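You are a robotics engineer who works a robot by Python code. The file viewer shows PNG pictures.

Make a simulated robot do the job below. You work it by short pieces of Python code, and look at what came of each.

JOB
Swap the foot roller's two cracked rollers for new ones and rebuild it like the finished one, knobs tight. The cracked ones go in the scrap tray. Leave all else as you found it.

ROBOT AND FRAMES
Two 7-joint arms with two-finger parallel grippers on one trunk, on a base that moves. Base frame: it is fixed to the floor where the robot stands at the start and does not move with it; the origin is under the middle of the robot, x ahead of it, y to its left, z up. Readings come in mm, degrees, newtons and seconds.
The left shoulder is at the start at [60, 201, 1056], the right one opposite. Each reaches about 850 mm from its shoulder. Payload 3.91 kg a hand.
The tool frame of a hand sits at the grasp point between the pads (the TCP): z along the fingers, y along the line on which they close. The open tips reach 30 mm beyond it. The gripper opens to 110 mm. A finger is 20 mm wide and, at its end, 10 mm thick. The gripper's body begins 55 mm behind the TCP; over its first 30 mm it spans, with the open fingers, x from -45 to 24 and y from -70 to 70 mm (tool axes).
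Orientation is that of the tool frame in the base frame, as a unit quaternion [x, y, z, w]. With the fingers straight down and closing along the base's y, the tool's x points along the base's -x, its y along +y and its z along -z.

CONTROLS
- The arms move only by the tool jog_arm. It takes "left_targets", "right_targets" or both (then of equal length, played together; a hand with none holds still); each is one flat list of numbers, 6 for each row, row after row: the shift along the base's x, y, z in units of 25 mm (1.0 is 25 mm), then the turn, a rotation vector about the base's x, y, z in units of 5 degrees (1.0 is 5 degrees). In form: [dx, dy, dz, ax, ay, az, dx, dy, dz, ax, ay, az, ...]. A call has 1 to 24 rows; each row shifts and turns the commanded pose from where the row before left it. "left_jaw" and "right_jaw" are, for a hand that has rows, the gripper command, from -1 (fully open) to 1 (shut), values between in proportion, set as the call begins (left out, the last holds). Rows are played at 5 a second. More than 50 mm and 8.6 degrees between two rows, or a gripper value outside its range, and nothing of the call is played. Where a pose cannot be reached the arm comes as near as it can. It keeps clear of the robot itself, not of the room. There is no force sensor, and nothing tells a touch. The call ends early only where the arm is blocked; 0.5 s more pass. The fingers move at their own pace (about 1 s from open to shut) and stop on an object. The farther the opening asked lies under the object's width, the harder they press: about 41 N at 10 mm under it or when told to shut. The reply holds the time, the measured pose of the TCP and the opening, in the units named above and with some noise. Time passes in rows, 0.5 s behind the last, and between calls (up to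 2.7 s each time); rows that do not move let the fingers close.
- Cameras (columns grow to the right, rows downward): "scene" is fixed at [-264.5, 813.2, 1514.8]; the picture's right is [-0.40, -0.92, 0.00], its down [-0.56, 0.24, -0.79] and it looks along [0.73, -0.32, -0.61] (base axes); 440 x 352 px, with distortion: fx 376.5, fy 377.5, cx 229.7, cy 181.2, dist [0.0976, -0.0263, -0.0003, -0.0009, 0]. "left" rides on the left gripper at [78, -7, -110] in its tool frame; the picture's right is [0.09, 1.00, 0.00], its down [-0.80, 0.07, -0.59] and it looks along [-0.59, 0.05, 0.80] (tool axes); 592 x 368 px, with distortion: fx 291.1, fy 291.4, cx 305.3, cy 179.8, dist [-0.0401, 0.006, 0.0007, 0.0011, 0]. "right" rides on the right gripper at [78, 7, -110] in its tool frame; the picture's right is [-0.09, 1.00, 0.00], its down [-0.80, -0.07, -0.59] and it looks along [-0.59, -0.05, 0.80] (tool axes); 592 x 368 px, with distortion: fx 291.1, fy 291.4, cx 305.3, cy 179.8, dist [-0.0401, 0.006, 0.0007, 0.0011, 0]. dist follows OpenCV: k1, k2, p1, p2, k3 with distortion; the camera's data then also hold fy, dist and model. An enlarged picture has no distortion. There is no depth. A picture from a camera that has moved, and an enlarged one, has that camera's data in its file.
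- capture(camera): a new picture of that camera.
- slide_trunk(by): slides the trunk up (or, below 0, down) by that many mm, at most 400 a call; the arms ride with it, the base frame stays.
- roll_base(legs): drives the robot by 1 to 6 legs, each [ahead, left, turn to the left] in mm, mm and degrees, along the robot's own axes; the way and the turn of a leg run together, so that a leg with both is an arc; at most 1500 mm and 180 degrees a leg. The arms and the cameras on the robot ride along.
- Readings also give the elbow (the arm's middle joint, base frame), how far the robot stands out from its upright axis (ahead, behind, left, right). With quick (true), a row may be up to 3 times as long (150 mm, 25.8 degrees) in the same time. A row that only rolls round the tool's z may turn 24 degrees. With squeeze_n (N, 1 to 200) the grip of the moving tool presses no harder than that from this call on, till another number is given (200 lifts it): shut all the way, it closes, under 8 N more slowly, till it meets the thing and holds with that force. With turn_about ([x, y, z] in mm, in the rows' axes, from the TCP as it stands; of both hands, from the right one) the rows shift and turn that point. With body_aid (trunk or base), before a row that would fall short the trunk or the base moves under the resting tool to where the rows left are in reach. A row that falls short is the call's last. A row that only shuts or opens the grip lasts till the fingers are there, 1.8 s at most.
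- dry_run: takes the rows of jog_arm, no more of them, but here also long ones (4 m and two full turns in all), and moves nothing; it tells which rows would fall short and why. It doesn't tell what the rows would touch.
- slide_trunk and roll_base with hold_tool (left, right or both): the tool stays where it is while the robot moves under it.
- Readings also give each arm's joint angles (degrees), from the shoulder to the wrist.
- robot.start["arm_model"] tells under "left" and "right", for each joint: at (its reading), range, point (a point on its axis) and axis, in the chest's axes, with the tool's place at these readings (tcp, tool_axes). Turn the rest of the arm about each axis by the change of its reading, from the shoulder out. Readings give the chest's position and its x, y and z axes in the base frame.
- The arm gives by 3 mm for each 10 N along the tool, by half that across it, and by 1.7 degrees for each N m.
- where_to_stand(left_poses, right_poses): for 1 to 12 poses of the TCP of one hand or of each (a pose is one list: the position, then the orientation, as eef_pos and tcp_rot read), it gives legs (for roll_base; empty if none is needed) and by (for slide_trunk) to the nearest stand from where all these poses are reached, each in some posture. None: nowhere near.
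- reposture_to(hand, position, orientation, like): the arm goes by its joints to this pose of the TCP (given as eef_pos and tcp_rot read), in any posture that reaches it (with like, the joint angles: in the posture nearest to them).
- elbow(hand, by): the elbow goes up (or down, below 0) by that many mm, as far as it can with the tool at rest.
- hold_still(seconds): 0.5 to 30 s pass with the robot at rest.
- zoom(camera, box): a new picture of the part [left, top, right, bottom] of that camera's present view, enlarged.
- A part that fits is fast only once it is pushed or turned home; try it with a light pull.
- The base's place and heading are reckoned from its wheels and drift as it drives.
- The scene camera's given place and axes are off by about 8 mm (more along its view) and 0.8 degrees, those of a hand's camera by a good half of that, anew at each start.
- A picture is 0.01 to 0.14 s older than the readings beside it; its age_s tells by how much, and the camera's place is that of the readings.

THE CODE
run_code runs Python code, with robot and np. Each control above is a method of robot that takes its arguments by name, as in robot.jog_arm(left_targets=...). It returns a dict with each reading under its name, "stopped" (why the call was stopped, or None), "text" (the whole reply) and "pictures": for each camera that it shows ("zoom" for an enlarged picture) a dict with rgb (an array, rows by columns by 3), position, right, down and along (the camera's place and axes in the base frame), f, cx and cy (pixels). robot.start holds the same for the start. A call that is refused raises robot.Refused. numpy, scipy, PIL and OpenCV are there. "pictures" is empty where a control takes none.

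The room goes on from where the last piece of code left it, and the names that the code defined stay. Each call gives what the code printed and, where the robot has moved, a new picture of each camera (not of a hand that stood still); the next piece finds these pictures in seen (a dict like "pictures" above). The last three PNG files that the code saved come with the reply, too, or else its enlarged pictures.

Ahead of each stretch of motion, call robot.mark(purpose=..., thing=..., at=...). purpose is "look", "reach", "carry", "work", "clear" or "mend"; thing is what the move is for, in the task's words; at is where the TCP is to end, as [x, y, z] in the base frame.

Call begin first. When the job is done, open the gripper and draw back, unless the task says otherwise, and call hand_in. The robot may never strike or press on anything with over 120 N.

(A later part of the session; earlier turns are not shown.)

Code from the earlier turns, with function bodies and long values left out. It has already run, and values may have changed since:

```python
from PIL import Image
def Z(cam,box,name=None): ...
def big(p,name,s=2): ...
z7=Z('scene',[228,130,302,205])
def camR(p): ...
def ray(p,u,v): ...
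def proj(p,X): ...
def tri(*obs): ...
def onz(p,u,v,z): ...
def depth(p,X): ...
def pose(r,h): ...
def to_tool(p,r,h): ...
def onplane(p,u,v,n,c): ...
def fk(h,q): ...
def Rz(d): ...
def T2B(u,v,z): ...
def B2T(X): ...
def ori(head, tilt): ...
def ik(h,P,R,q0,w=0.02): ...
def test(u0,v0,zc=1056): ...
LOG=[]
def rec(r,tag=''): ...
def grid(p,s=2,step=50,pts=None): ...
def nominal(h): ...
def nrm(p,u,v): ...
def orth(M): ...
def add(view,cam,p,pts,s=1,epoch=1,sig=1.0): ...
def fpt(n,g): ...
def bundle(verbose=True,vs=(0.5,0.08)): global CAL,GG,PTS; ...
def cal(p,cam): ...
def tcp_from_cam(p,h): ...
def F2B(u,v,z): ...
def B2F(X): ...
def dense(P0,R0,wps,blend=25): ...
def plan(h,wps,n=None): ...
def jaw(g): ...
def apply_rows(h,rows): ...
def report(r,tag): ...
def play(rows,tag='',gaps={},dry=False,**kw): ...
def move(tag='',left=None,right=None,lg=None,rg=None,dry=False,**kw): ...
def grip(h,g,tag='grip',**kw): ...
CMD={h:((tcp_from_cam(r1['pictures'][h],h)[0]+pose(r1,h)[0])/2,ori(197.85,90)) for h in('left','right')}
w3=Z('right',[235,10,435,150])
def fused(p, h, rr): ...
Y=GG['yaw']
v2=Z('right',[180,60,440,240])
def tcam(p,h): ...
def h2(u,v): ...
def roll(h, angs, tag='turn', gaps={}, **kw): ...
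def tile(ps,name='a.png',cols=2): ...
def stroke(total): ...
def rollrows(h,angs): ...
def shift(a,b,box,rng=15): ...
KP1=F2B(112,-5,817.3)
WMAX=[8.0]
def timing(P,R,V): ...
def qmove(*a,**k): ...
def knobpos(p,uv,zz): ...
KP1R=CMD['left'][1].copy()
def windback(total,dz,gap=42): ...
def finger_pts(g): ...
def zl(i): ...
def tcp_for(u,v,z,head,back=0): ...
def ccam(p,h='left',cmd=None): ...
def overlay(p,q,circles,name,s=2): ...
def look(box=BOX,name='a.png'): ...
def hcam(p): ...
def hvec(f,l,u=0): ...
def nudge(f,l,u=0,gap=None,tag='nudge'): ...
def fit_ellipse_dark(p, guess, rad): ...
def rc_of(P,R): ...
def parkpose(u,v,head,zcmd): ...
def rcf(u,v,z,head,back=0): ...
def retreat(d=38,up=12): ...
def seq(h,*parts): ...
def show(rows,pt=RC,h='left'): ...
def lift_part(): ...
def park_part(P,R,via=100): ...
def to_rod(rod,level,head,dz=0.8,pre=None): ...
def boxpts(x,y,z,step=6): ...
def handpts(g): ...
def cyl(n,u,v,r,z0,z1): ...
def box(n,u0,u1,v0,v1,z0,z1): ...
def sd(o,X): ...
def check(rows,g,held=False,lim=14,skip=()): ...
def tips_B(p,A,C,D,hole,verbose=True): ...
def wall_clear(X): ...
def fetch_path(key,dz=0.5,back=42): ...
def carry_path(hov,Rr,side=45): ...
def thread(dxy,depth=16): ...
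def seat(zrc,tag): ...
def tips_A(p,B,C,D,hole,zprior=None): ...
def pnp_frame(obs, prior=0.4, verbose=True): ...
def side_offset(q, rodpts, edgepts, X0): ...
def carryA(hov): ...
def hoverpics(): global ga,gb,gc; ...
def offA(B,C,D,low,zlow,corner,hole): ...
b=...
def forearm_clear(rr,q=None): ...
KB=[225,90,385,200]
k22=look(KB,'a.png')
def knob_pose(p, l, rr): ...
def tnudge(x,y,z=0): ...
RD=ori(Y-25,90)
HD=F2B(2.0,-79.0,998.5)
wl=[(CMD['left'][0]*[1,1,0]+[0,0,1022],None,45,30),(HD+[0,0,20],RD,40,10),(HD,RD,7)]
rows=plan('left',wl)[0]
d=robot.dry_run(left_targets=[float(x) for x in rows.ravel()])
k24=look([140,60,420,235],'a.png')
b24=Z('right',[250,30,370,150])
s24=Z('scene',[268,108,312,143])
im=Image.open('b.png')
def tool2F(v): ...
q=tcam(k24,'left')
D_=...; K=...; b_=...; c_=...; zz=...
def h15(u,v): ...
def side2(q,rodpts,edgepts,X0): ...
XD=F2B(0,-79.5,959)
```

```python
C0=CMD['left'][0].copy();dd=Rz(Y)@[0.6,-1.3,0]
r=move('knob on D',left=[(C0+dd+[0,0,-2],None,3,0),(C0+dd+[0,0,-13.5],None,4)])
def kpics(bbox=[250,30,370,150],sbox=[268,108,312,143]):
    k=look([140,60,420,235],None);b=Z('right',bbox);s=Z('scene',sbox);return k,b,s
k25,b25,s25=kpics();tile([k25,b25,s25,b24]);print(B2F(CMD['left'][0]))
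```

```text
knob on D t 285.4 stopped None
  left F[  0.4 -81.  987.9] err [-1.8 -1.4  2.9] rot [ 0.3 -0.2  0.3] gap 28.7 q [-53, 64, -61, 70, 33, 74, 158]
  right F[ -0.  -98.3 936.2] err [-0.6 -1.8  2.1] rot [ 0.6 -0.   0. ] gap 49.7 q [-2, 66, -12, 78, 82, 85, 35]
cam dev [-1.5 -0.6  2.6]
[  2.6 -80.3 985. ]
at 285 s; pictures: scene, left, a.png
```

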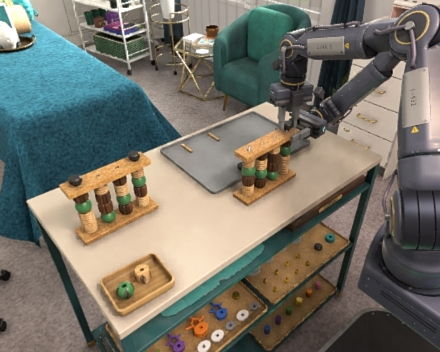

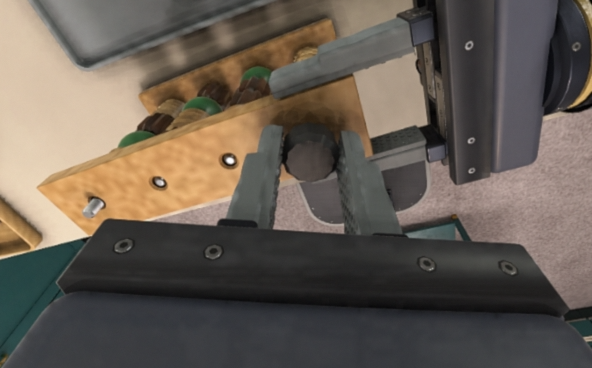

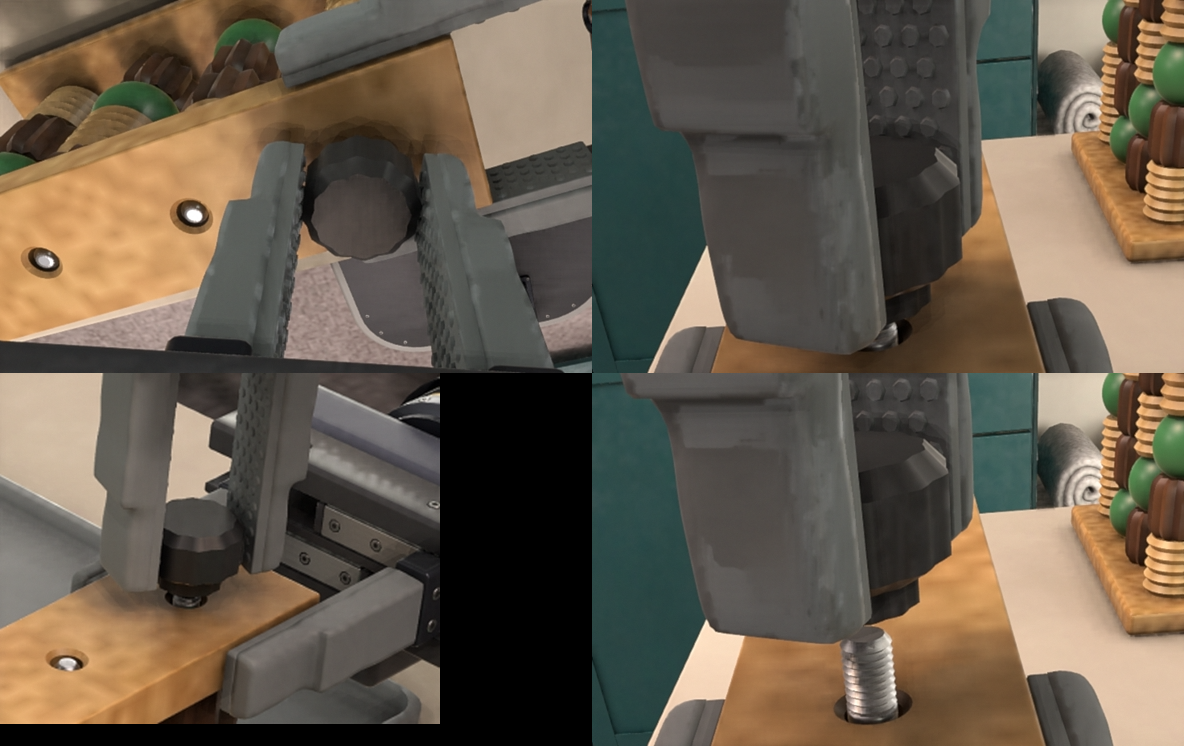

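```python
robot.mark(purpose='work',thing='right knob',at=CMD['left'][0].tolist())
r=roll('left',[-4,-8]+stroke(-318),'screw')
k26,b26,s26=kpics();tile([k26,b26,s26,s25])
print(shift(s25,s26,(175,128,225,175),15))
```

```text
screw t 289.3 stopped None
  left F[  1.3 -79.  985.8] err [-1.6  0.8  0.8] rot [0.3 0.1 0. ] gap 28.7 q [-18, 50, 12, 70, -28, 72, -135]
  right F[ -0.  -98.3 936.2] err [-0.6 -1.8  2.1] rot [ 0.5 -0.1 -0.1] gap 49.7 q [-2, 66, -12, 78, 82, 85, 35]
cam dev [-1.6 -1.   1.6]
[-15.   -12.42   0.14]
at 289 s; pictures: scene, left, a.png
```

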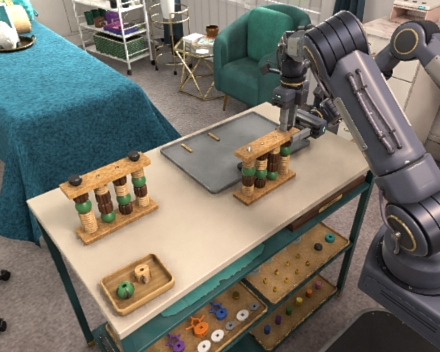

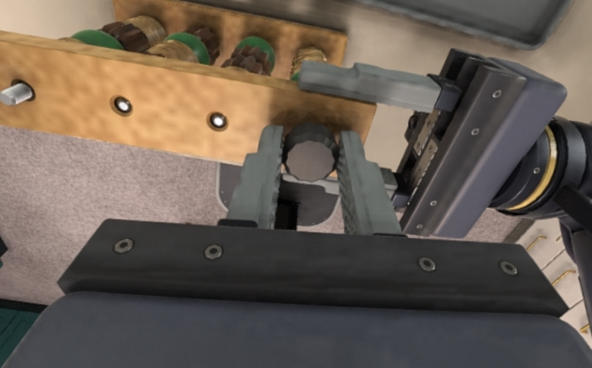

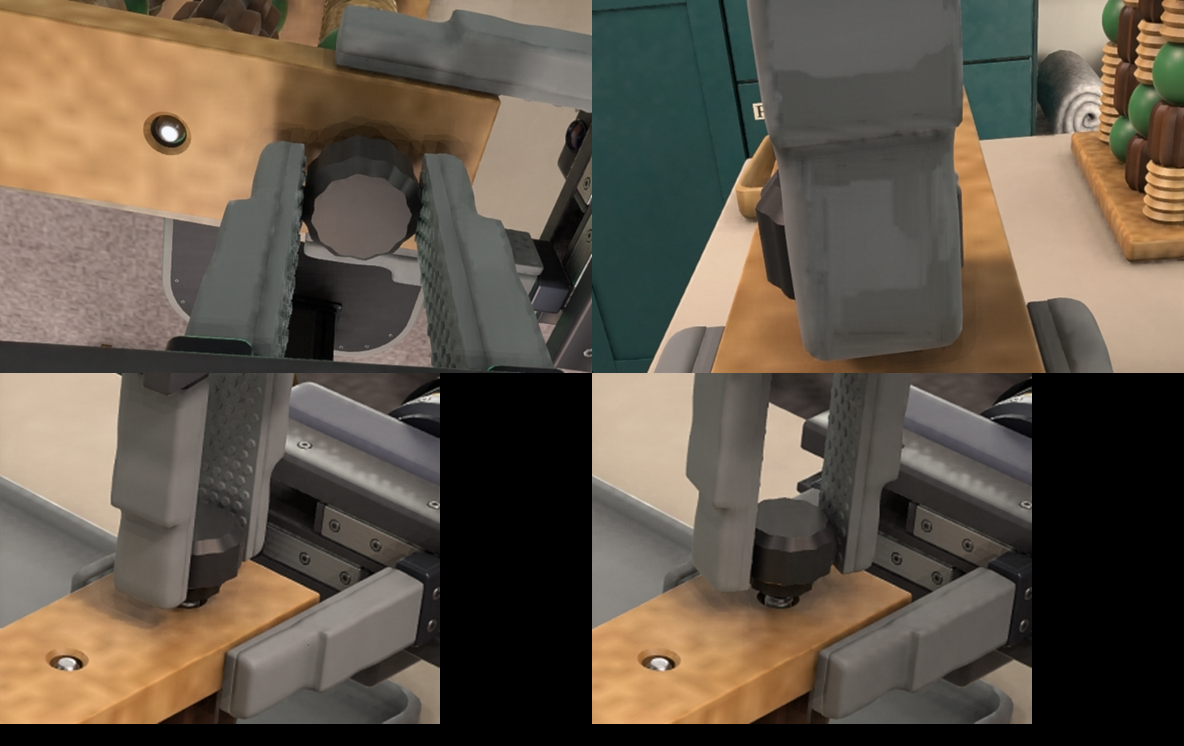

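```python
windback(330,-0.5)
k27,b27,s27=kpics()
print('scene shift of knob top',shift(s25,s27,(172,128,228,200),15))
tile([k27,b27,s27,s25])
```

```text
wind back t 293.6 stopped None
  left F[  1.4 -79.1 985.4] err [-1.5  0.7  0.9] rot [0.1 0.1 0.1] gap 42.8 q [-53, 64, -61, 70, 34, 74, 158]
  right F[ -0.  -98.3 936.2] err [-0.6 -1.8  2.1] rot [ 0.5 -0.1 -0.1] gap 49.7 q [-2, 66, -12, 78, 82, 85, 35]
cam dev [-1.9 -0.9  0.7]
scene shift of knob top [-1.01  3.21  0.98]
at 294 s; pictures: scene, left, a.png
```

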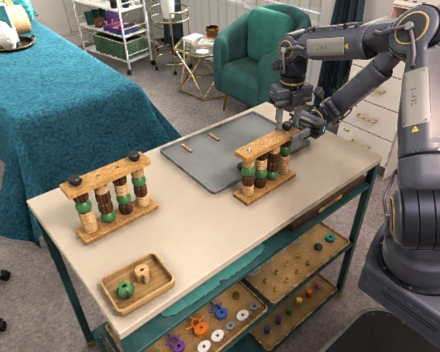

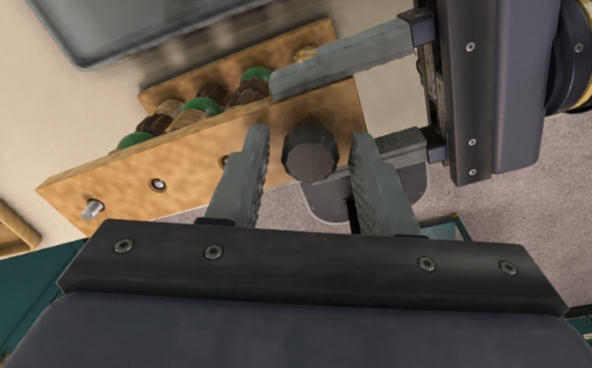

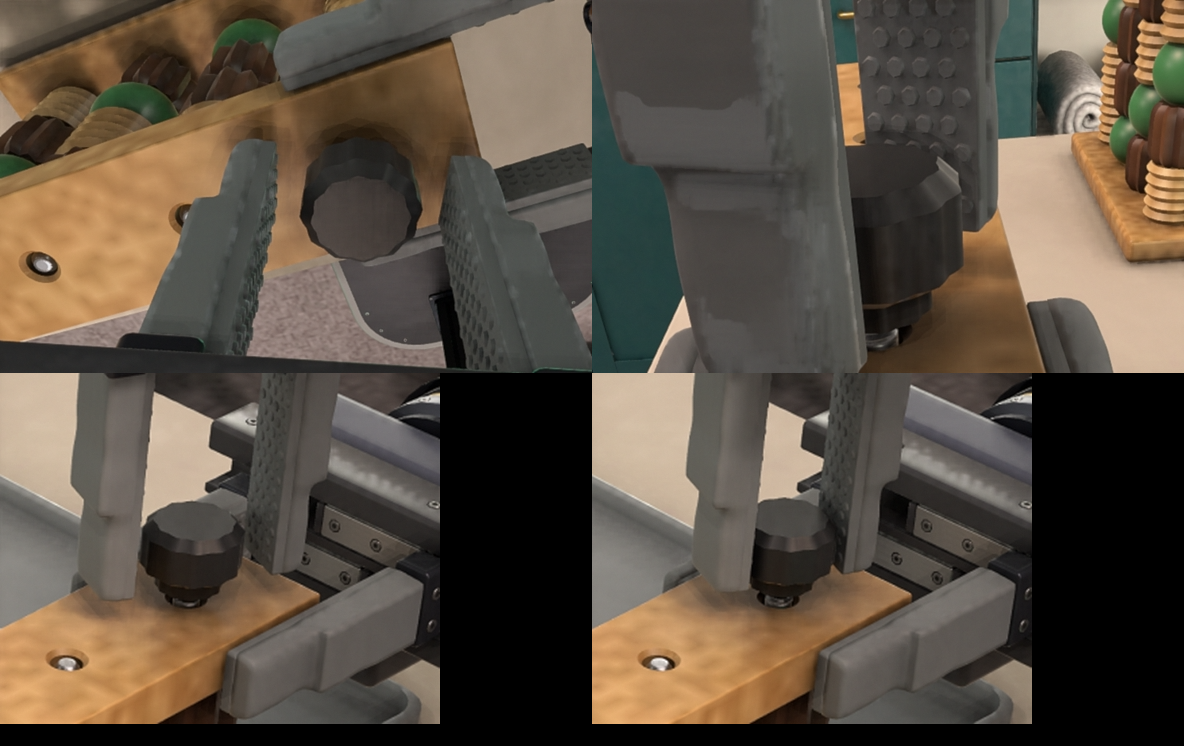

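```python
print(B2F(CMD['left'][0]), B2F(CMD['right'][0]))
a=kpics()
```

```text
[  2.6 -80.3 984.5] [  1.21 -96.88 934.1 ]
cam dev [-1.9 -0.9  0.7]
at 294 s; pictures: 474_zoom.png, 475_zoom.png, 476_zoom.png
```

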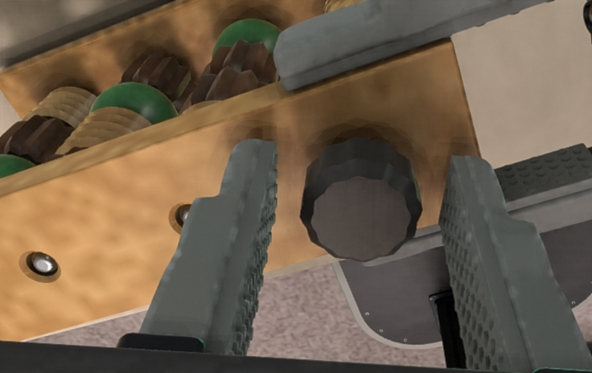

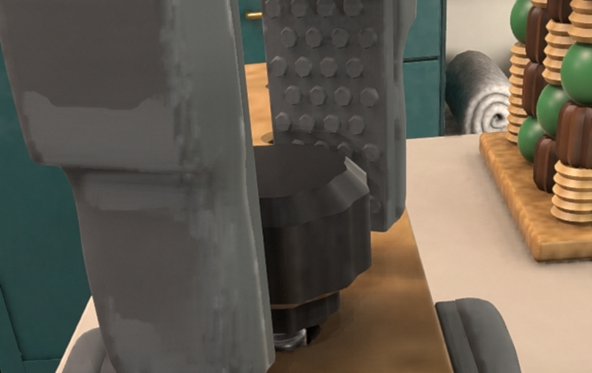

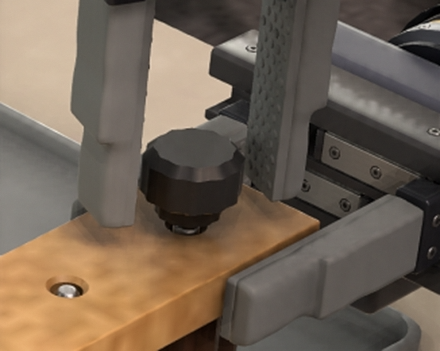

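```python
s0=a[2]
robot.mark(purpose='work',thing='knob',at=[float(x) for x in CMD['left'][0]])
r=play({'left':np.vstack([np.zeros((1,6)),rollrows('left',stroke(-330))])},'screw',{'left':0})
r=windback(330,-1.35)
a2=kpics()
print(shift(s0,a2[2],(172,128,228,200),15))
```

```text
screw t 297.6 stopped None
  left F[  1.2 -79.5 984. ] err [-1.6  0.3 -0.5] rot [0. 0. 0.] gap 28.4 q [-17, 50, 12, 70, -29, 72, -135]
  right F[ -0.  -98.3 936.2] err [-0.6 -1.8  2.1] rot [ 0.5 -0.1 -0.1] gap 49.7 q [-2, 66, -12, 78, 82, 85, 35]
wind back t 301.9 stopped None
  left F[  1.2 -81.5 985.5] err [-0.9 -1.6  2.4] rot [0.  0.2 0. ] gap 42.7 q [-53, 64, -60, 70, 33, 74, 158]
  right F[ -0.1 -98.4 936.2] err [-0.7 -1.9  2.1] rot [ 0.6 -0.1  0.1] gap 49.7 q [-2, 66, -12, 78, 82, 85, 35]
cam dev [-1.9 -0.8  1.7]
[-0.23  3.21  0.99]
at 302 s; pictures: scene, 479_zoom.png, 480_zoom.png, 481_zoom.png
```

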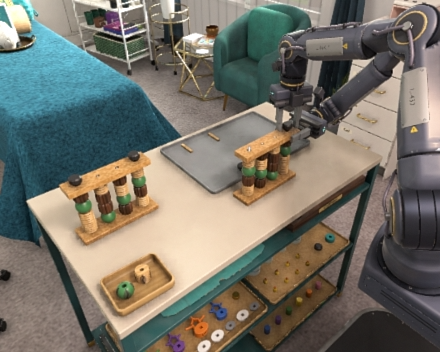

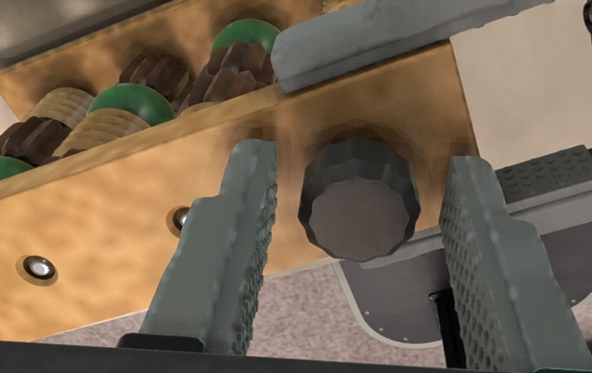

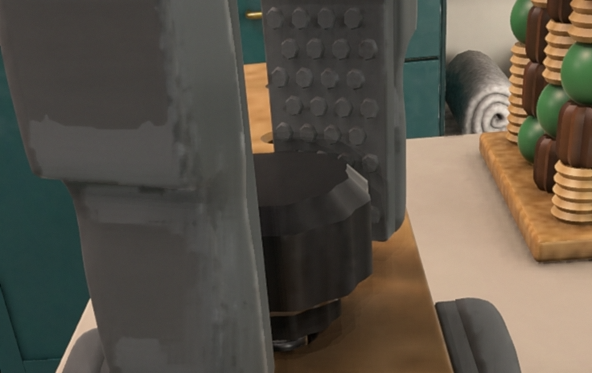

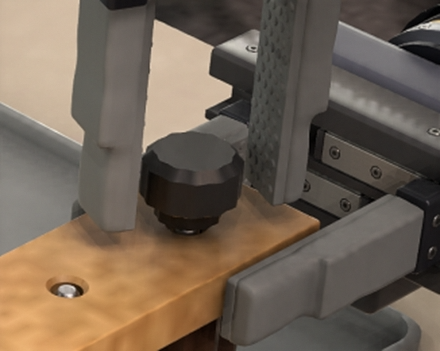

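```python
r=play({'left':np.vstack([np.zeros((1,6)),rollrows('left',stroke(-330))])},'screw',{'left':0})
r=windback(330,-1.35)
a3=kpics()
print(shift(a2[2],a3[2],(172,131,228,203),15))
```

```text
screw t 306.7 stopped None
  left F[  2.7 -79.6 983.7] err [-0.1  0.7  0.6] rot [-0.1 -0.1 -0.1] gap 28.6 q [-17, 50, 12, 70, -29, 72, -135]
  right F[ -0.  -98.3 936.2] err [-0.6 -1.8  2.1] rot [ 0.6 -0.   0. ] gap 49.7 q [-2, 66, -12, 78, 82, 85, 35]
wind back t 311.0 stopped None
  left F[  2.6 -80.4 984.4] err [ 0.1 -0.1  2.6] rot [-0.  -0.1  0. ] gap 41.9 q [-53, 64, -60, 70, 33, 74, 158]
  right F[ -0.  -98.4 936.2] err [-0.6 -1.9  2.1] rot [ 0.5 -0.1  0.1] gap 49.7 q [-2, 66, -12, 78, 82, 85, 35]
cam dev [-1.1 -0.6  2.7]
[-0.76  3.29  0.98]
at 311 s; pictures: scene, 485_zoom.png, 486_zoom.png, 487_zoom.png
```

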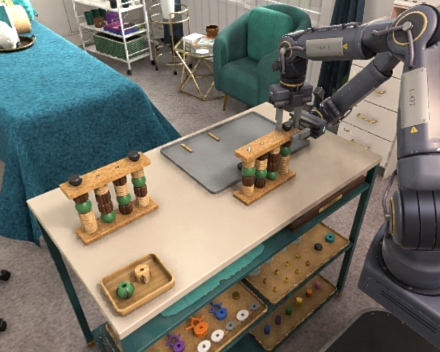

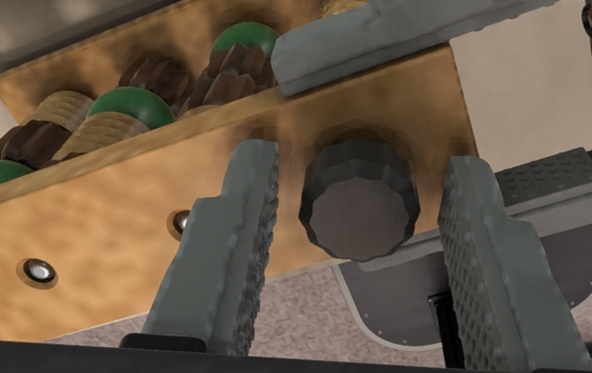

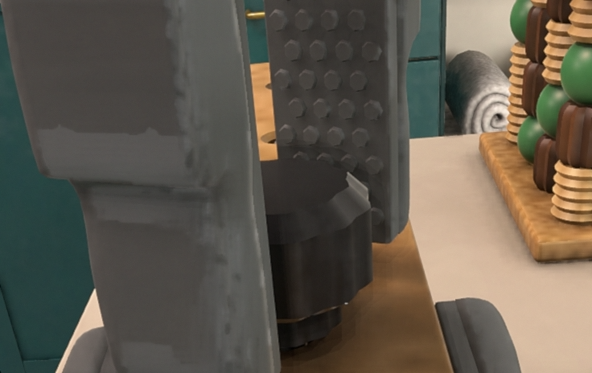

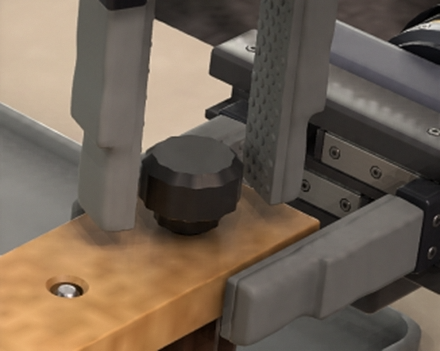

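```python
r=play({'left':np.vstack([np.zeros((1,6)),rollrows('left',stroke(-330))])},'screw',{'left':0})
a4=kpics()
```

```text
screw t 315.1 stopped None
  left F[  1.3 -80.6 983.7] err [-1.1 -0.7  1.9] rot [ 0.2 -0.1 -0.2] gap 28.3 q [-18, 50, 12, 70, -29, 72, -135]
  right F[ -0.  -98.4 936.2] err [-0.6 -1.9  2.1] rot [ 0.5 -0.1 -0.1] gap 49.7 q [-2, 66, -12, 78, 82, 85, 35]
cam dev [-0.5 -0.1  1.5]
at 315 s; pictures: scene, left, 490_zoom.png, 491_zoom.png, 492_zoom.png
```

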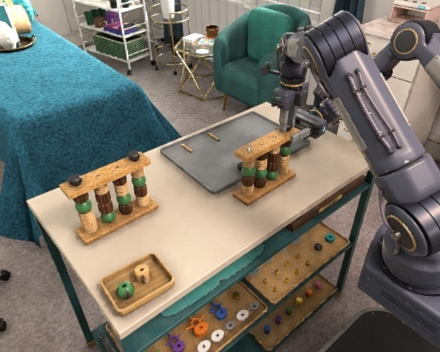

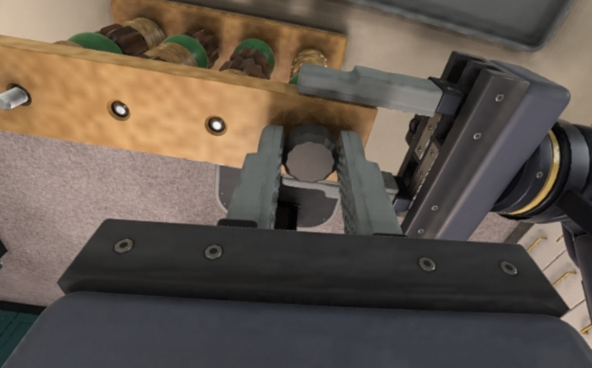

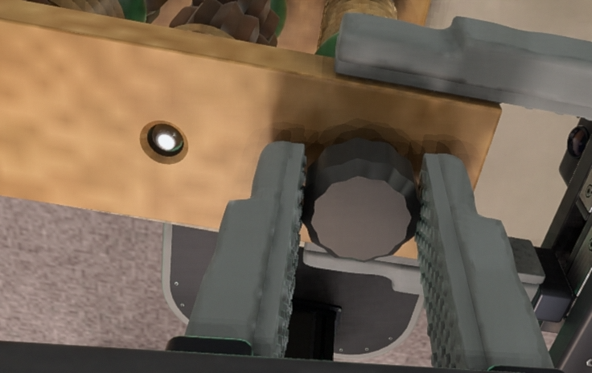

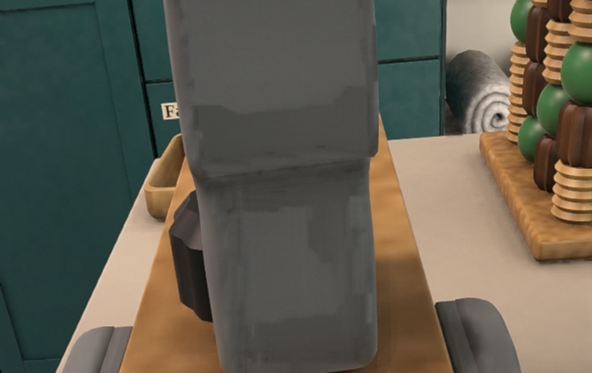

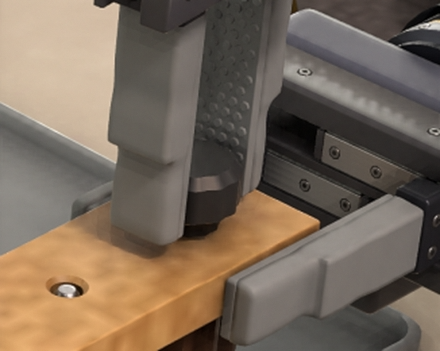

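```python
r=windback(330,-1.35)
a4b=kpics()
print(shift(a3[2],a4b[2],(172,134,228,206),15))
print(B2F(CMD['left'][0]))
```

```text
wind back t 320.1 stopped None
  left F[  1.2 -79.7 981.1] err [-1.5  0.1  0.7] rot [-0.1  0.1  0. ] gap 41.7 q [-53, 64, -60, 70, 33, 73, 158]
  right F[ -0.  -98.4 936.2] err [-0.6 -1.9  2.1] rot [ 0.6 -0.1  0.1] gap 49.7 q [-2, 66, -12, 78, 82, 85, 35]
cam dev [-2.8 -0.   1.2]
[-1.19  2.98  0.98]
[  2.6  -80.3  980.45]
at 320 s; pictures: scene, left, 495_zoom.png, 496_zoom.png, 497_zoom.png
```

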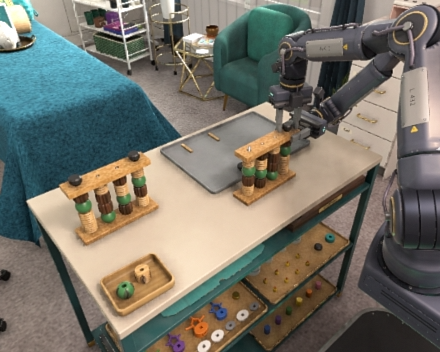

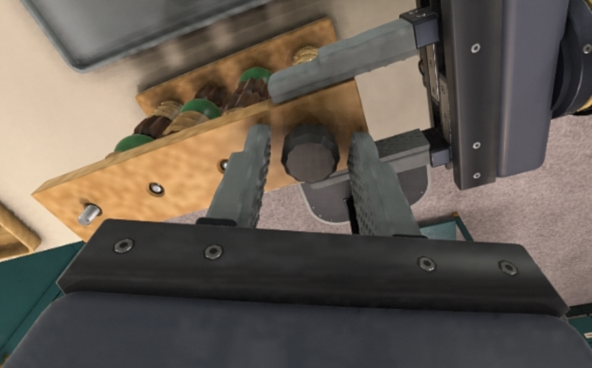

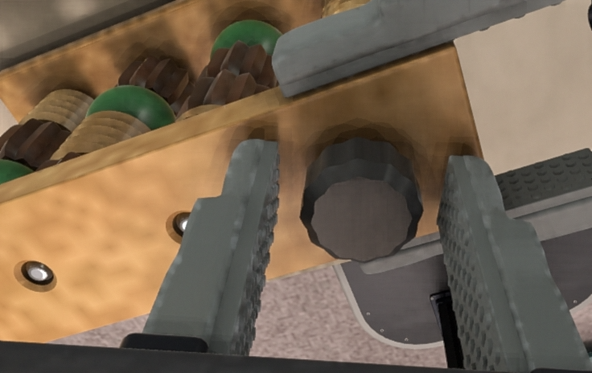

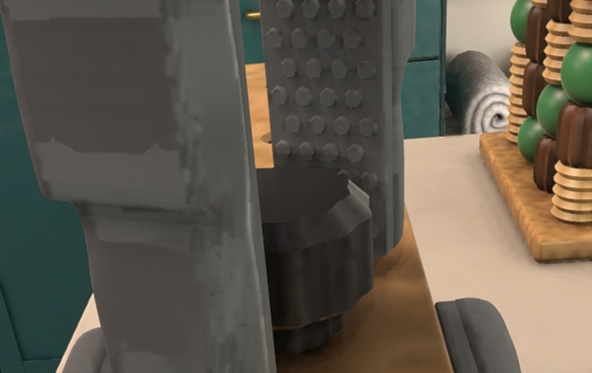

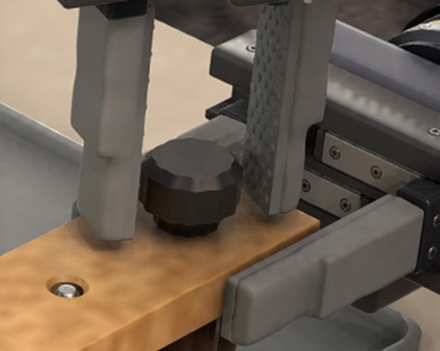

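```python
from scipy.spatial.transform import Rotation as Rot_
def lag(r,h='left'):
    R=pose(r,h)[1]
    return np.degrees(Rot_.from_matrix(R@CMD[h][1].T).as_rotvec())
r=play({'left':np.vstack([np.zeros((1,6)),rollrows('left',stroke(-90))])},'tighten',{'left':0})
print(lag(r))
t1=look(KB,None)
```

```text
tighten t 322.3 stopped None
  left F[  1.2 -79.8 980.9] err [-1.4 -0.   0.5] rot [-0.1  0.2 -0.2] gap 28.5 q [-45, 56, -41, 70, 16, 69, 78]
  right F[ -0.  -98.4 936.2] err [-0.6 -1.9  2.1] rot [ 0.6 -0.1  0.1] gap 49.7 q [-2, 66, -12, 78, 82, 85, 35]
[-0.07  0.25 -0.18]
cam dev [-1.5 -0.4  1.3]
at 322 s; pictures: scene, left, 500_zoom.png
```

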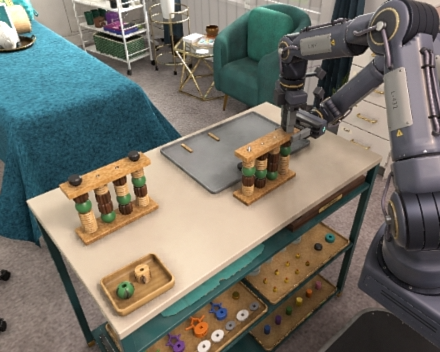

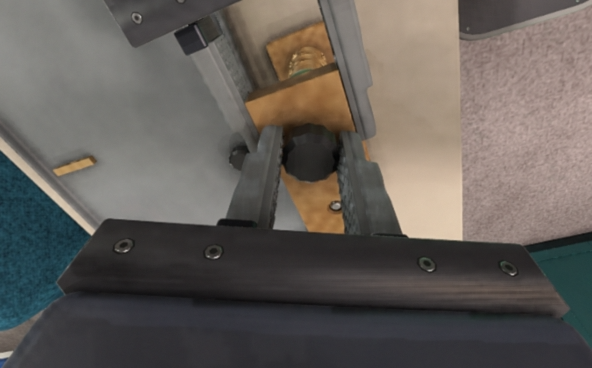

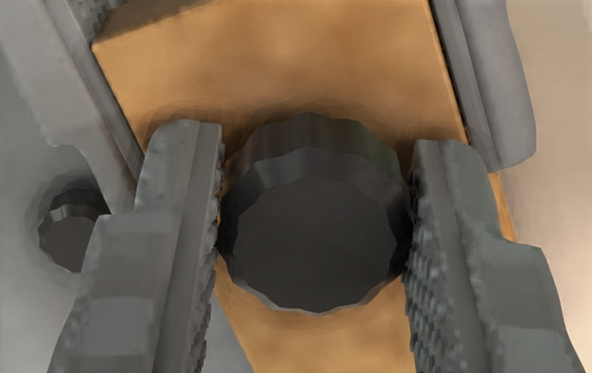

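```python
done5=90
while done5<=295:
    r=roll('left',[-12,-12,-11],'tighten'); done5+=35
    l=lag(r); print(done5,l.round(2),r['left_finger_gap'])
    if l[2]>0.45 or r['left_finger_gap']>29.4 or done5>=160: break
t2=look(KB,None)
```

```text
tighten t 323.2 stopped None
  left F[  1.7 -79.4 980.8] err [-1.1  0.5  0.4] rot [0.  0.3 0.7] gap 28.8 q [-41, 54, -33, 70, 8, 68, 48]
  right F[  0.1 -98.3 936.2] err [-0.5 -1.8  2.1] rot [ 0.6 -0.1 -0.2] gap 49.7 q [-2, 66, -12, 78, 82, 85, 35]
125 [0.01 0.26 0.67] 28.8
cam dev [-1.1 -0.1 -0. ]
at 323 s; pictures: scene, right, left, 503_zoom.png
```

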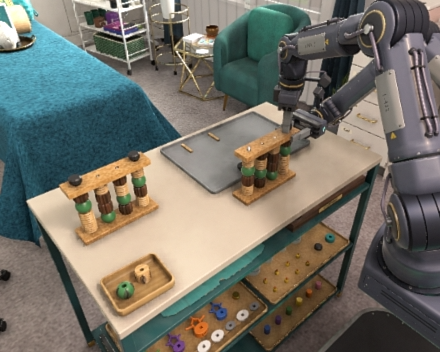

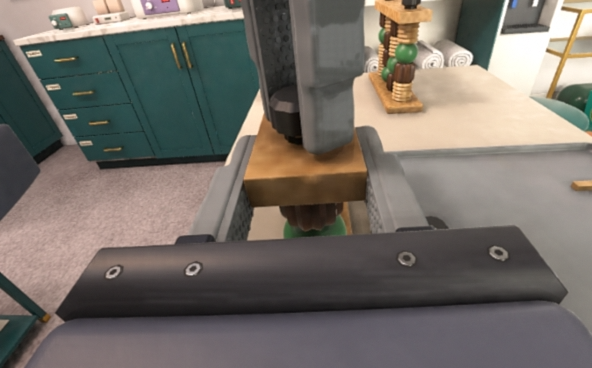

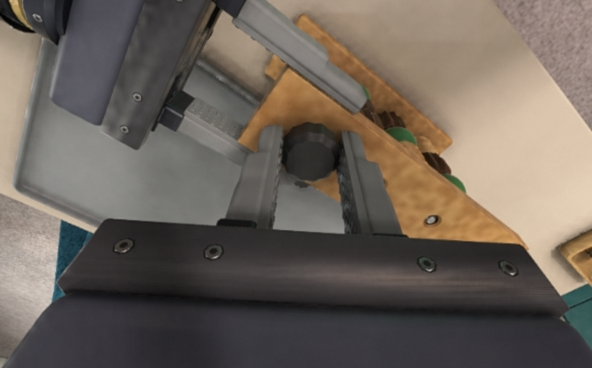

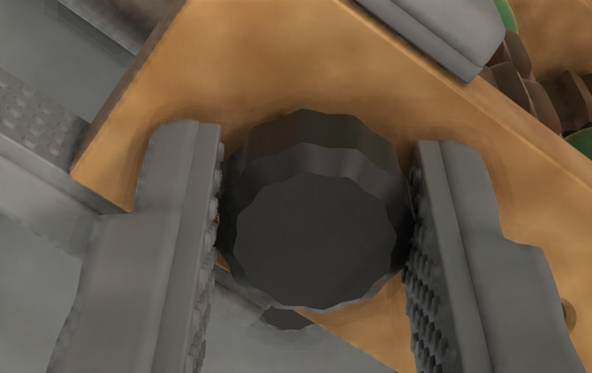

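```python
r=roll('left',[-5,-5],'tighten'); done5+=10
print(done5,lag(r).round(2),r['left_finger_gap'])
t3=look(KB,None)
```

```text
tighten t 324.3 stopped None
  left F[  1.3 -79.6 981.1] err [-1.4  0.2  0.7] rot [ 0.  -0.1  0.1] gap 28.8 q [-40, 53, -31, 70, 6, 68, 39]
  right F[  0.1 -98.3 936.2] err [-0.5 -1.8  2.1] rot [ 0.6 -0.1 -0.2] gap 49.7 q [-2, 66, -12, 78, 82, 85, 35]
135 [ 0.04 -0.11  0.09] 28.8
cam dev [-1.1  0.4  0.2]
at 324 s; pictures: scene, left, 506_zoom.png
```

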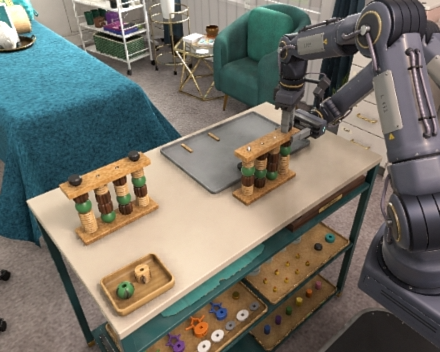

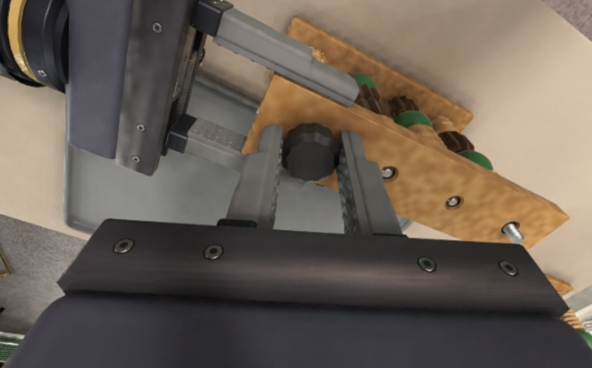

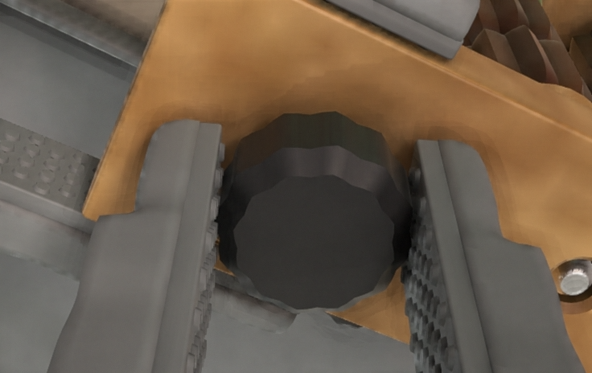

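```python
import cv2
def rectop(p,zz=14.5,half=19,res=12):
    q=tcam(p,'left')
    n=int(2*half*res)
    g=(np.arange(n)+.5)/res-half
    yy,xx=np.meshgrid(g,-g)   # right = tool y, up = tool x
    P=np.stack([xx,yy,np.full_like(xx,zz)],-1)-np.array(q['position'])
    d=P@np.array(q['along'])
    u=q['f']*(P@np.array(q['right']))/d+q['cx'];v=q['f']*(P@np.array(q['down']))/d+q['cy']
    im=cv2.remap(p['rgb'],u.astype(np.float32),v.astype(np.float32),cv2.INTER_CUBIC)
    return im
def gam(im,g=0.55): return (255*(im/255.)**g).astype(np.uint8)
tile([gam(rectop(t)) for t in (t1,t2,t3)],'a.png',3)
```

```text
at 324 s; pictures: a.png
```

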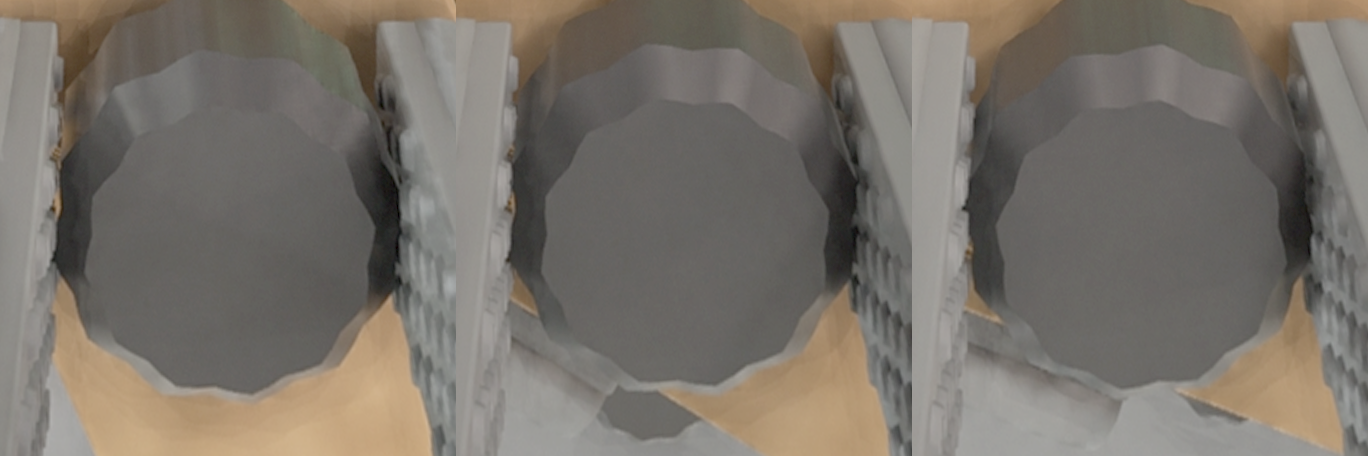

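```python
for i,(tag,r_,c) in enumerate(LOG[:22]):
    R=pose(r_,'left')[1]
    print(i,tag,r_['t'],np.degrees(Rot_.from_matrix(R@c['left'][1].T).as_rotvec()).round(2),r_['left_finger_gap'],B2F(c['left'][0]).round(1),round(r_['left_joint angles'][6]))
b=Z('right',[250,60,370,170])
tile([b,w3,v2,z7],'a.png')
```

```text
Traceback (most recent call last):
  File "code140", line 1, in <module>
    for i,(tag,r_,c) in enumerate(LOG[:22]):
          ^^^^^^^^^^
ValueError: not enough values to unpack (expected 3, got 2)
at 324 s; pictures: none, as the robot has not moved
```

```python
for i,e in enumerate(LOG[:26]):
    if len(e)<3: print(i,e[0]); continue
    tag,r_,c=e
    R=pose(r_,'left')[1]
    print(i,tag,r_['t'],np.degrees(Rot_.from_matrix(R@c['left'][1].T).as_rotvec()).round(2),r_['left_finger_gap'],B2F(c['left'][0]).round(1),round(r_['left_joint angles'][6]))
b=Z('right',[250,60,370,170])
tile([b,w3,v2,z7],'a.png')
```

```text
0 base
1 approach 7.3 [-0.15  0.07 -0.1 ] 52.4 [  -0.4   79.3 1035. ] -136
2 to grasp 8.9 [-0.15  0.07 -0.1 ] 52.4 [  0.8  77.9 979.7] -134
3 hold bar 10.2 [-0.15  0.07 -0.1 ] 52.4 [  2.3  78.5 979.7] -134
4 grip 11.3 [ 0.15 -0.07 -0.1 ] 29.2 [  2.3  78.5 979.7] -134
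5 turn 12.7 [0.16 0.   0.07] 29.2 [  2.3  78.5 979.7] -88
6 turn 15.4 [0.02 0.11 0.28] 29.2 [  2.3  78.5 979.7] 135
7 turn+pull 16.7 [ 0.21  0.14 -0.08] 29.2 [  2.3  78.5 983.7] 160
8 wind back 21.0 [-0.    0.   -0.15] 42.2 [  2.3  78.5 982.2] -131
9 turn 25.1 [ 0.01 -0.11 -0.07] 28.4 [  2.3  78.5 985.7] 161
10 lift 25.9 [ 0.45  0.06 -0.19] 28.4 [  2.3  78.5 989.7] 161
11 lower 26.6 [ 0.01 -0.11 -0.19] 28.4 [  2.3  78.5 985.2] 161
12 wind back 30.8 [-0.11 -0.04 -0.04] 41.4 [  2.3  78.5 985.2] -130
13 turn 35.2 [0.44 0.17 0.16] 28.7 [  2.3  78.5 989.7] 161
14 wind back 39.2 [ 0.42  0.17 -0.4 ] 41.5 [  2.3  78.5 985.7] -130
15 turn 43.4 [ 0.47 -0.06 -0.08] 29.0 [  2.3  78.5 990.2] 161
16 wind back 47.9 [ 0.13 -0.32 -0.29] 42.0 [  2.3  78.5 986.9] -131
17 turn 52.1 [-0.    0.    0.05] 28.8 [  2.3  78.5 991.4] 161
18 knob A to tray 55.0 [-0.13 -0.1   0.03] 28.8 [112.   -5.  817.3] 146
19 release 55.9 [-0.11  0.01  0.03] 43.7 [112.   -5.  817.3] 146
20 to knob D 60.7 [-0.16  0.2  -0.08] 43.7 [  2.  -77.6 980.7] -138
21 turn 65.2 [-0.   -0.11  0.03] 28.5 [  2.  -77.6 980.7] 154
22 wind back 69.3 [ 0.05 -0.22 -0.19] 42.4 [  2.  -77.6 982. ] -138
23 turn 73.3 [0.01 0.23 0.49] 28.4 [  2.  -77.6 982. ] 155
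24 wind back 77.6 [ 0.25 -0.06 -0.19] 42.9 [  2.  -77.6 983.4] -138
25 turn 81.9 [ 0.33 -0.24  0.49] 28.9 [  2.  -77.6 983.4] 155
at 324 s; pictures: a.png
```

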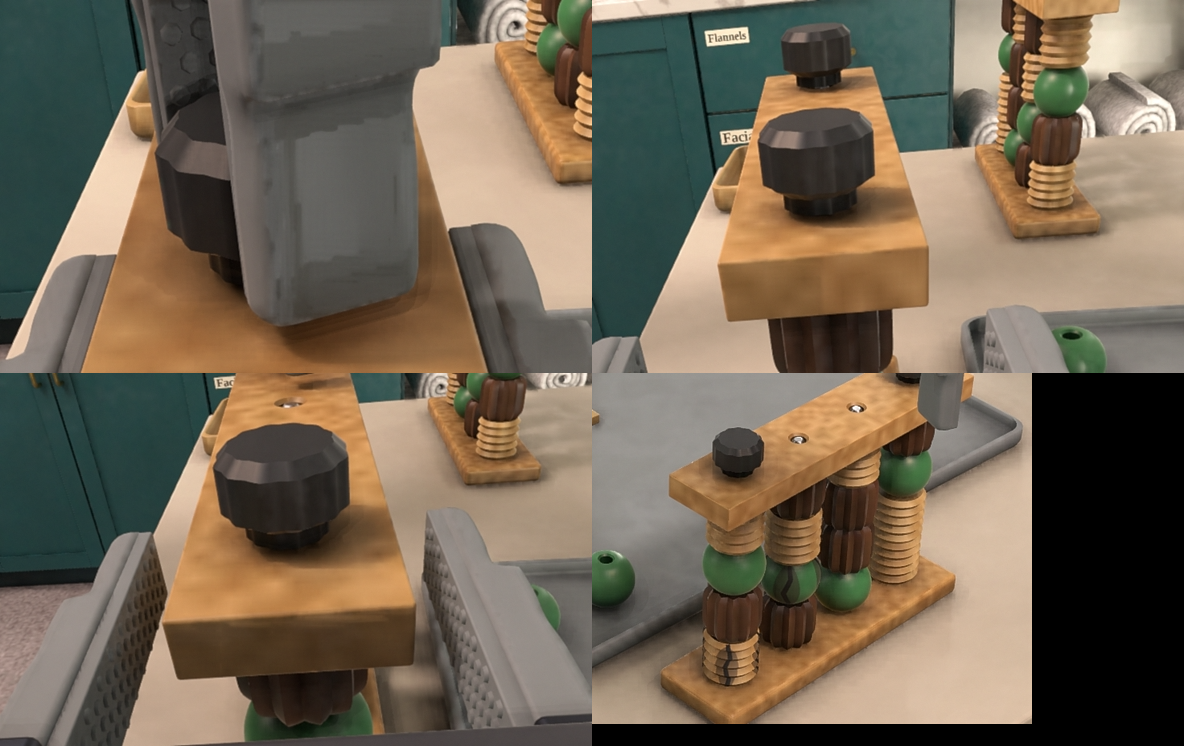

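```python
ims=[]
for i in (3,4,5,6,20,21):
    pp=LOG[i][1]['pictures']
    print(i,list(pp.keys()))
    if 'left' in pp: ims.append(gam(rectop(pp['left'],res=9)))
if ims: tile(ims,'a.png',3)
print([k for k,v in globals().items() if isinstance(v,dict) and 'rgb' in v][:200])
```

```text
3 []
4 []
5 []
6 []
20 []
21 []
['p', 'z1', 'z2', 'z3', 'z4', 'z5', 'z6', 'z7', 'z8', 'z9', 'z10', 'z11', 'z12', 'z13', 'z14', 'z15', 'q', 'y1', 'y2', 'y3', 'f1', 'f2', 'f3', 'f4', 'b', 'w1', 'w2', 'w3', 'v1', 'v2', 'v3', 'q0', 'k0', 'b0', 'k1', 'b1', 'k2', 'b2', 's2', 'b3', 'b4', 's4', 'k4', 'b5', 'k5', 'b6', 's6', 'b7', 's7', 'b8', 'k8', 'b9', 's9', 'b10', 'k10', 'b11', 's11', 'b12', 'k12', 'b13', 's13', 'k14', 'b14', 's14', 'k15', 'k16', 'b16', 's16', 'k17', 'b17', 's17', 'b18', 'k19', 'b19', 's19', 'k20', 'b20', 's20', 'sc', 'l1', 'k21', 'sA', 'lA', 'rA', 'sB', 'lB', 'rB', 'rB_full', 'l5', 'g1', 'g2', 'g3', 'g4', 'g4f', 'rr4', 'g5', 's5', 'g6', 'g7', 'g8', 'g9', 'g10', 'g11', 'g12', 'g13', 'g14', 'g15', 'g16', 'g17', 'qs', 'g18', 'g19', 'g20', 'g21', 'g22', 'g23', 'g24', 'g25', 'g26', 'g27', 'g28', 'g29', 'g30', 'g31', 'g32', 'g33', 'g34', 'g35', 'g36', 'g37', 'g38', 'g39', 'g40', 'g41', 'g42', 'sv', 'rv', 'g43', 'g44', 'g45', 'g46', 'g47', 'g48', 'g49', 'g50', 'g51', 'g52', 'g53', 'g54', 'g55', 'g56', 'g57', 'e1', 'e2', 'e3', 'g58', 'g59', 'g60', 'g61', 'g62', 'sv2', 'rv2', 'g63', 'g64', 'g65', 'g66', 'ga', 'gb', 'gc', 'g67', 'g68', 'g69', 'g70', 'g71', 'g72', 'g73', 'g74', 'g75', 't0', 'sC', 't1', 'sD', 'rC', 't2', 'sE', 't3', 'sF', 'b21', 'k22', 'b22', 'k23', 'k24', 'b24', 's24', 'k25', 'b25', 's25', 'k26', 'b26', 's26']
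at 324 s; pictures: none, as the robot has not moved
```

```python
ims=[]
for n in ('k0','k1','k2','k4','k5','k8'):
    pp=globals()[n]
    print(n,pp['rgb'].shape,round(pp['f']),B2F(tcp_from_cam(pp,'left')[0]).round(1), np.degrees(np.arctan2(pp['along'][1],pp['along'][0])).round(1))
    ims.append(gam(rectop(pp,res=11)))
tile(ims,'a.png',3)
```

```text
k0 (373, 592, 3) 709 [ -0.9  79.5 981.2] -135.0
k1 (373, 592, 3) 709 [ -0.8  78.  982.1] -84.5
k2 (373, 592, 3) 709 [ -0.   78.9 983.5] 169.4
k4 (373, 592, 3) 709 [  0.5  78.3 985. ] -161.2
k5 (373, 592, 3) 709 [  1.8  78.6 983.9] -130.9
k8 (373, 592, 3) 709 [  0.9  78.1 986.9] -130.9
at 324 s; pictures: a.png
```

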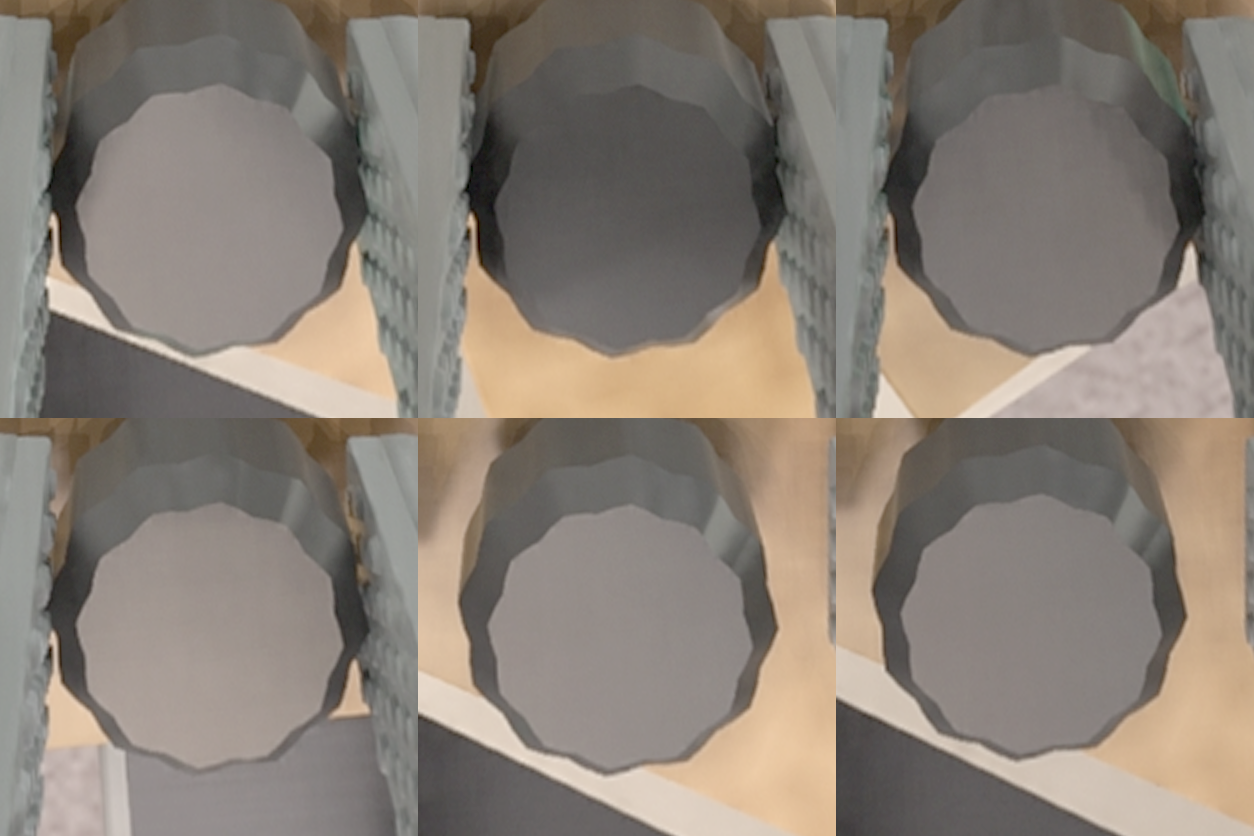

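```python
print(B2F(KP1))
for i,e in list(enumerate(LOG))[-24:]:
    tag,r_,c=e
    R=c['left'][1]
    print(i,tag,r_['t'],r_['left_finger_gap'],B2F(c['left'][0]).round(1),round(np.degrees(np.arctan2(R[1,0],R[0,0]))-Y,1),round(r_['left_joint angles'][6]))
```

```text
[112.   -5.  817.3]
116 hover A 264.8 33.4 [ -3.5  90.6 997.6] -60.0 61
117 thread 266.3 33.4 [ -3.2  89.  980.6] -60.0 58
118 seat A4 267.5 33.4 [ -3.4  89.6 927.3] -60.0 48
119 release 268.3 44.6 [ -3.4  89.6 927.3] -60.0 48
120 over frame 271.3 44.6 [   8.    0. 1068.] -22.0 155
121 bar hover 274.6 44.6 [   8.    0. 1068.] -22.0 155
122 bar on 275.8 44.6 [   8.    0. 1068.] -22.0 155
123 bar down 277.2 44.6 [   8.    0. 1068.] -22.0 155
124 to knob D in tray 280.0 44.6 [114.  -62.  816.5] -40.0 146
125 nudge 280.5 44.6 [115.3 -63.2 816.5] -40.0 146
126 grip 281.5 28.7 [115.3 -63.2 816.5] -40.0 147
127 hover D 284.3 28.7 [  2.  -79.  998.5] -25.0 158
128 knob on D 285.4 28.7 [  2.6 -80.3 985. ] -25.0 158
129 screw 289.3 28.7 [  2.6 -80.3 985. ] 5.0 -135
130 wind back 293.6 42.8 [  2.6 -80.3 984.5] -25.0 158
131 screw 297.6 28.4 [  2.6 -80.3 984.5] 5.0 -135
132 wind back 301.9 42.7 [  2.6 -80.3 983.2] -25.0 158
133 screw 306.7 28.6 [  2.6 -80.3 983.2] 5.0 -135
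134 wind back 311.0 41.9 [  2.6 -80.3 981.8] -25.0 158
135 screw 315.1 28.3 [  2.6 -80.3 981.8] 5.0 -135
136 wind back 320.1 41.7 [  2.6 -80.3 980.4] -25.0 158
137 tighten 322.3 28.5 [  2.6 -80.3 980.4] -115.0 78
138 tighten 323.2 28.8 [  2.6 -80.3 980.4] -150.0 48
139 tighten 324.3 28.8 [  2.6 -80.3 980.4] -160.0 39
at 324 s; pictures: none, as the robot has not moved
```

```python
P0=CMD['left'][0].copy()
wl=[(P0+[0,0,32],None,25,12),(F2B(100,-12,1005),ori(Y-50,90),40,30),(F2B(112,-5,930),KP1R,45,15),(KP1+[0,0,25],KP1R,40,5),(KP1,KP1R,15,0)]
WMAX[0]=20
rows,Pk,Qk=plan('left',wl);WMAX[0]=8.0
for P_,Q_ in zip(Pk,Qk.as_matrix()): print(B2F(P_).round(),round(np.degrees(np.arctan2(Q_[1,0],Q_[0,0]))-Y))
qmove('to knob A',left=wl,dry=True)
```

```text
[  3. -80. 980.] -160
[  3. -80. 993.] -160
[   6.  -78. 1012.] -157
[  20.  -68. 1011.] -140
[  37.  -56. 1010.] -121
[  54.  -44. 1009.] -102
[  71.  -32. 1007.] -82
[  88.  -20. 1006.] -63
[103. -10. 985.] -46
[110.  -6. 942.] -37
[112.  -5. 903.] -35
[112.  -5. 866.] -35
[112.  -5. 843.] -35
[112.  -5. 828.] -35
[112.  -5. 817.] -35
14 rows; every row is in reach
at 324 s; pictures: scene
```

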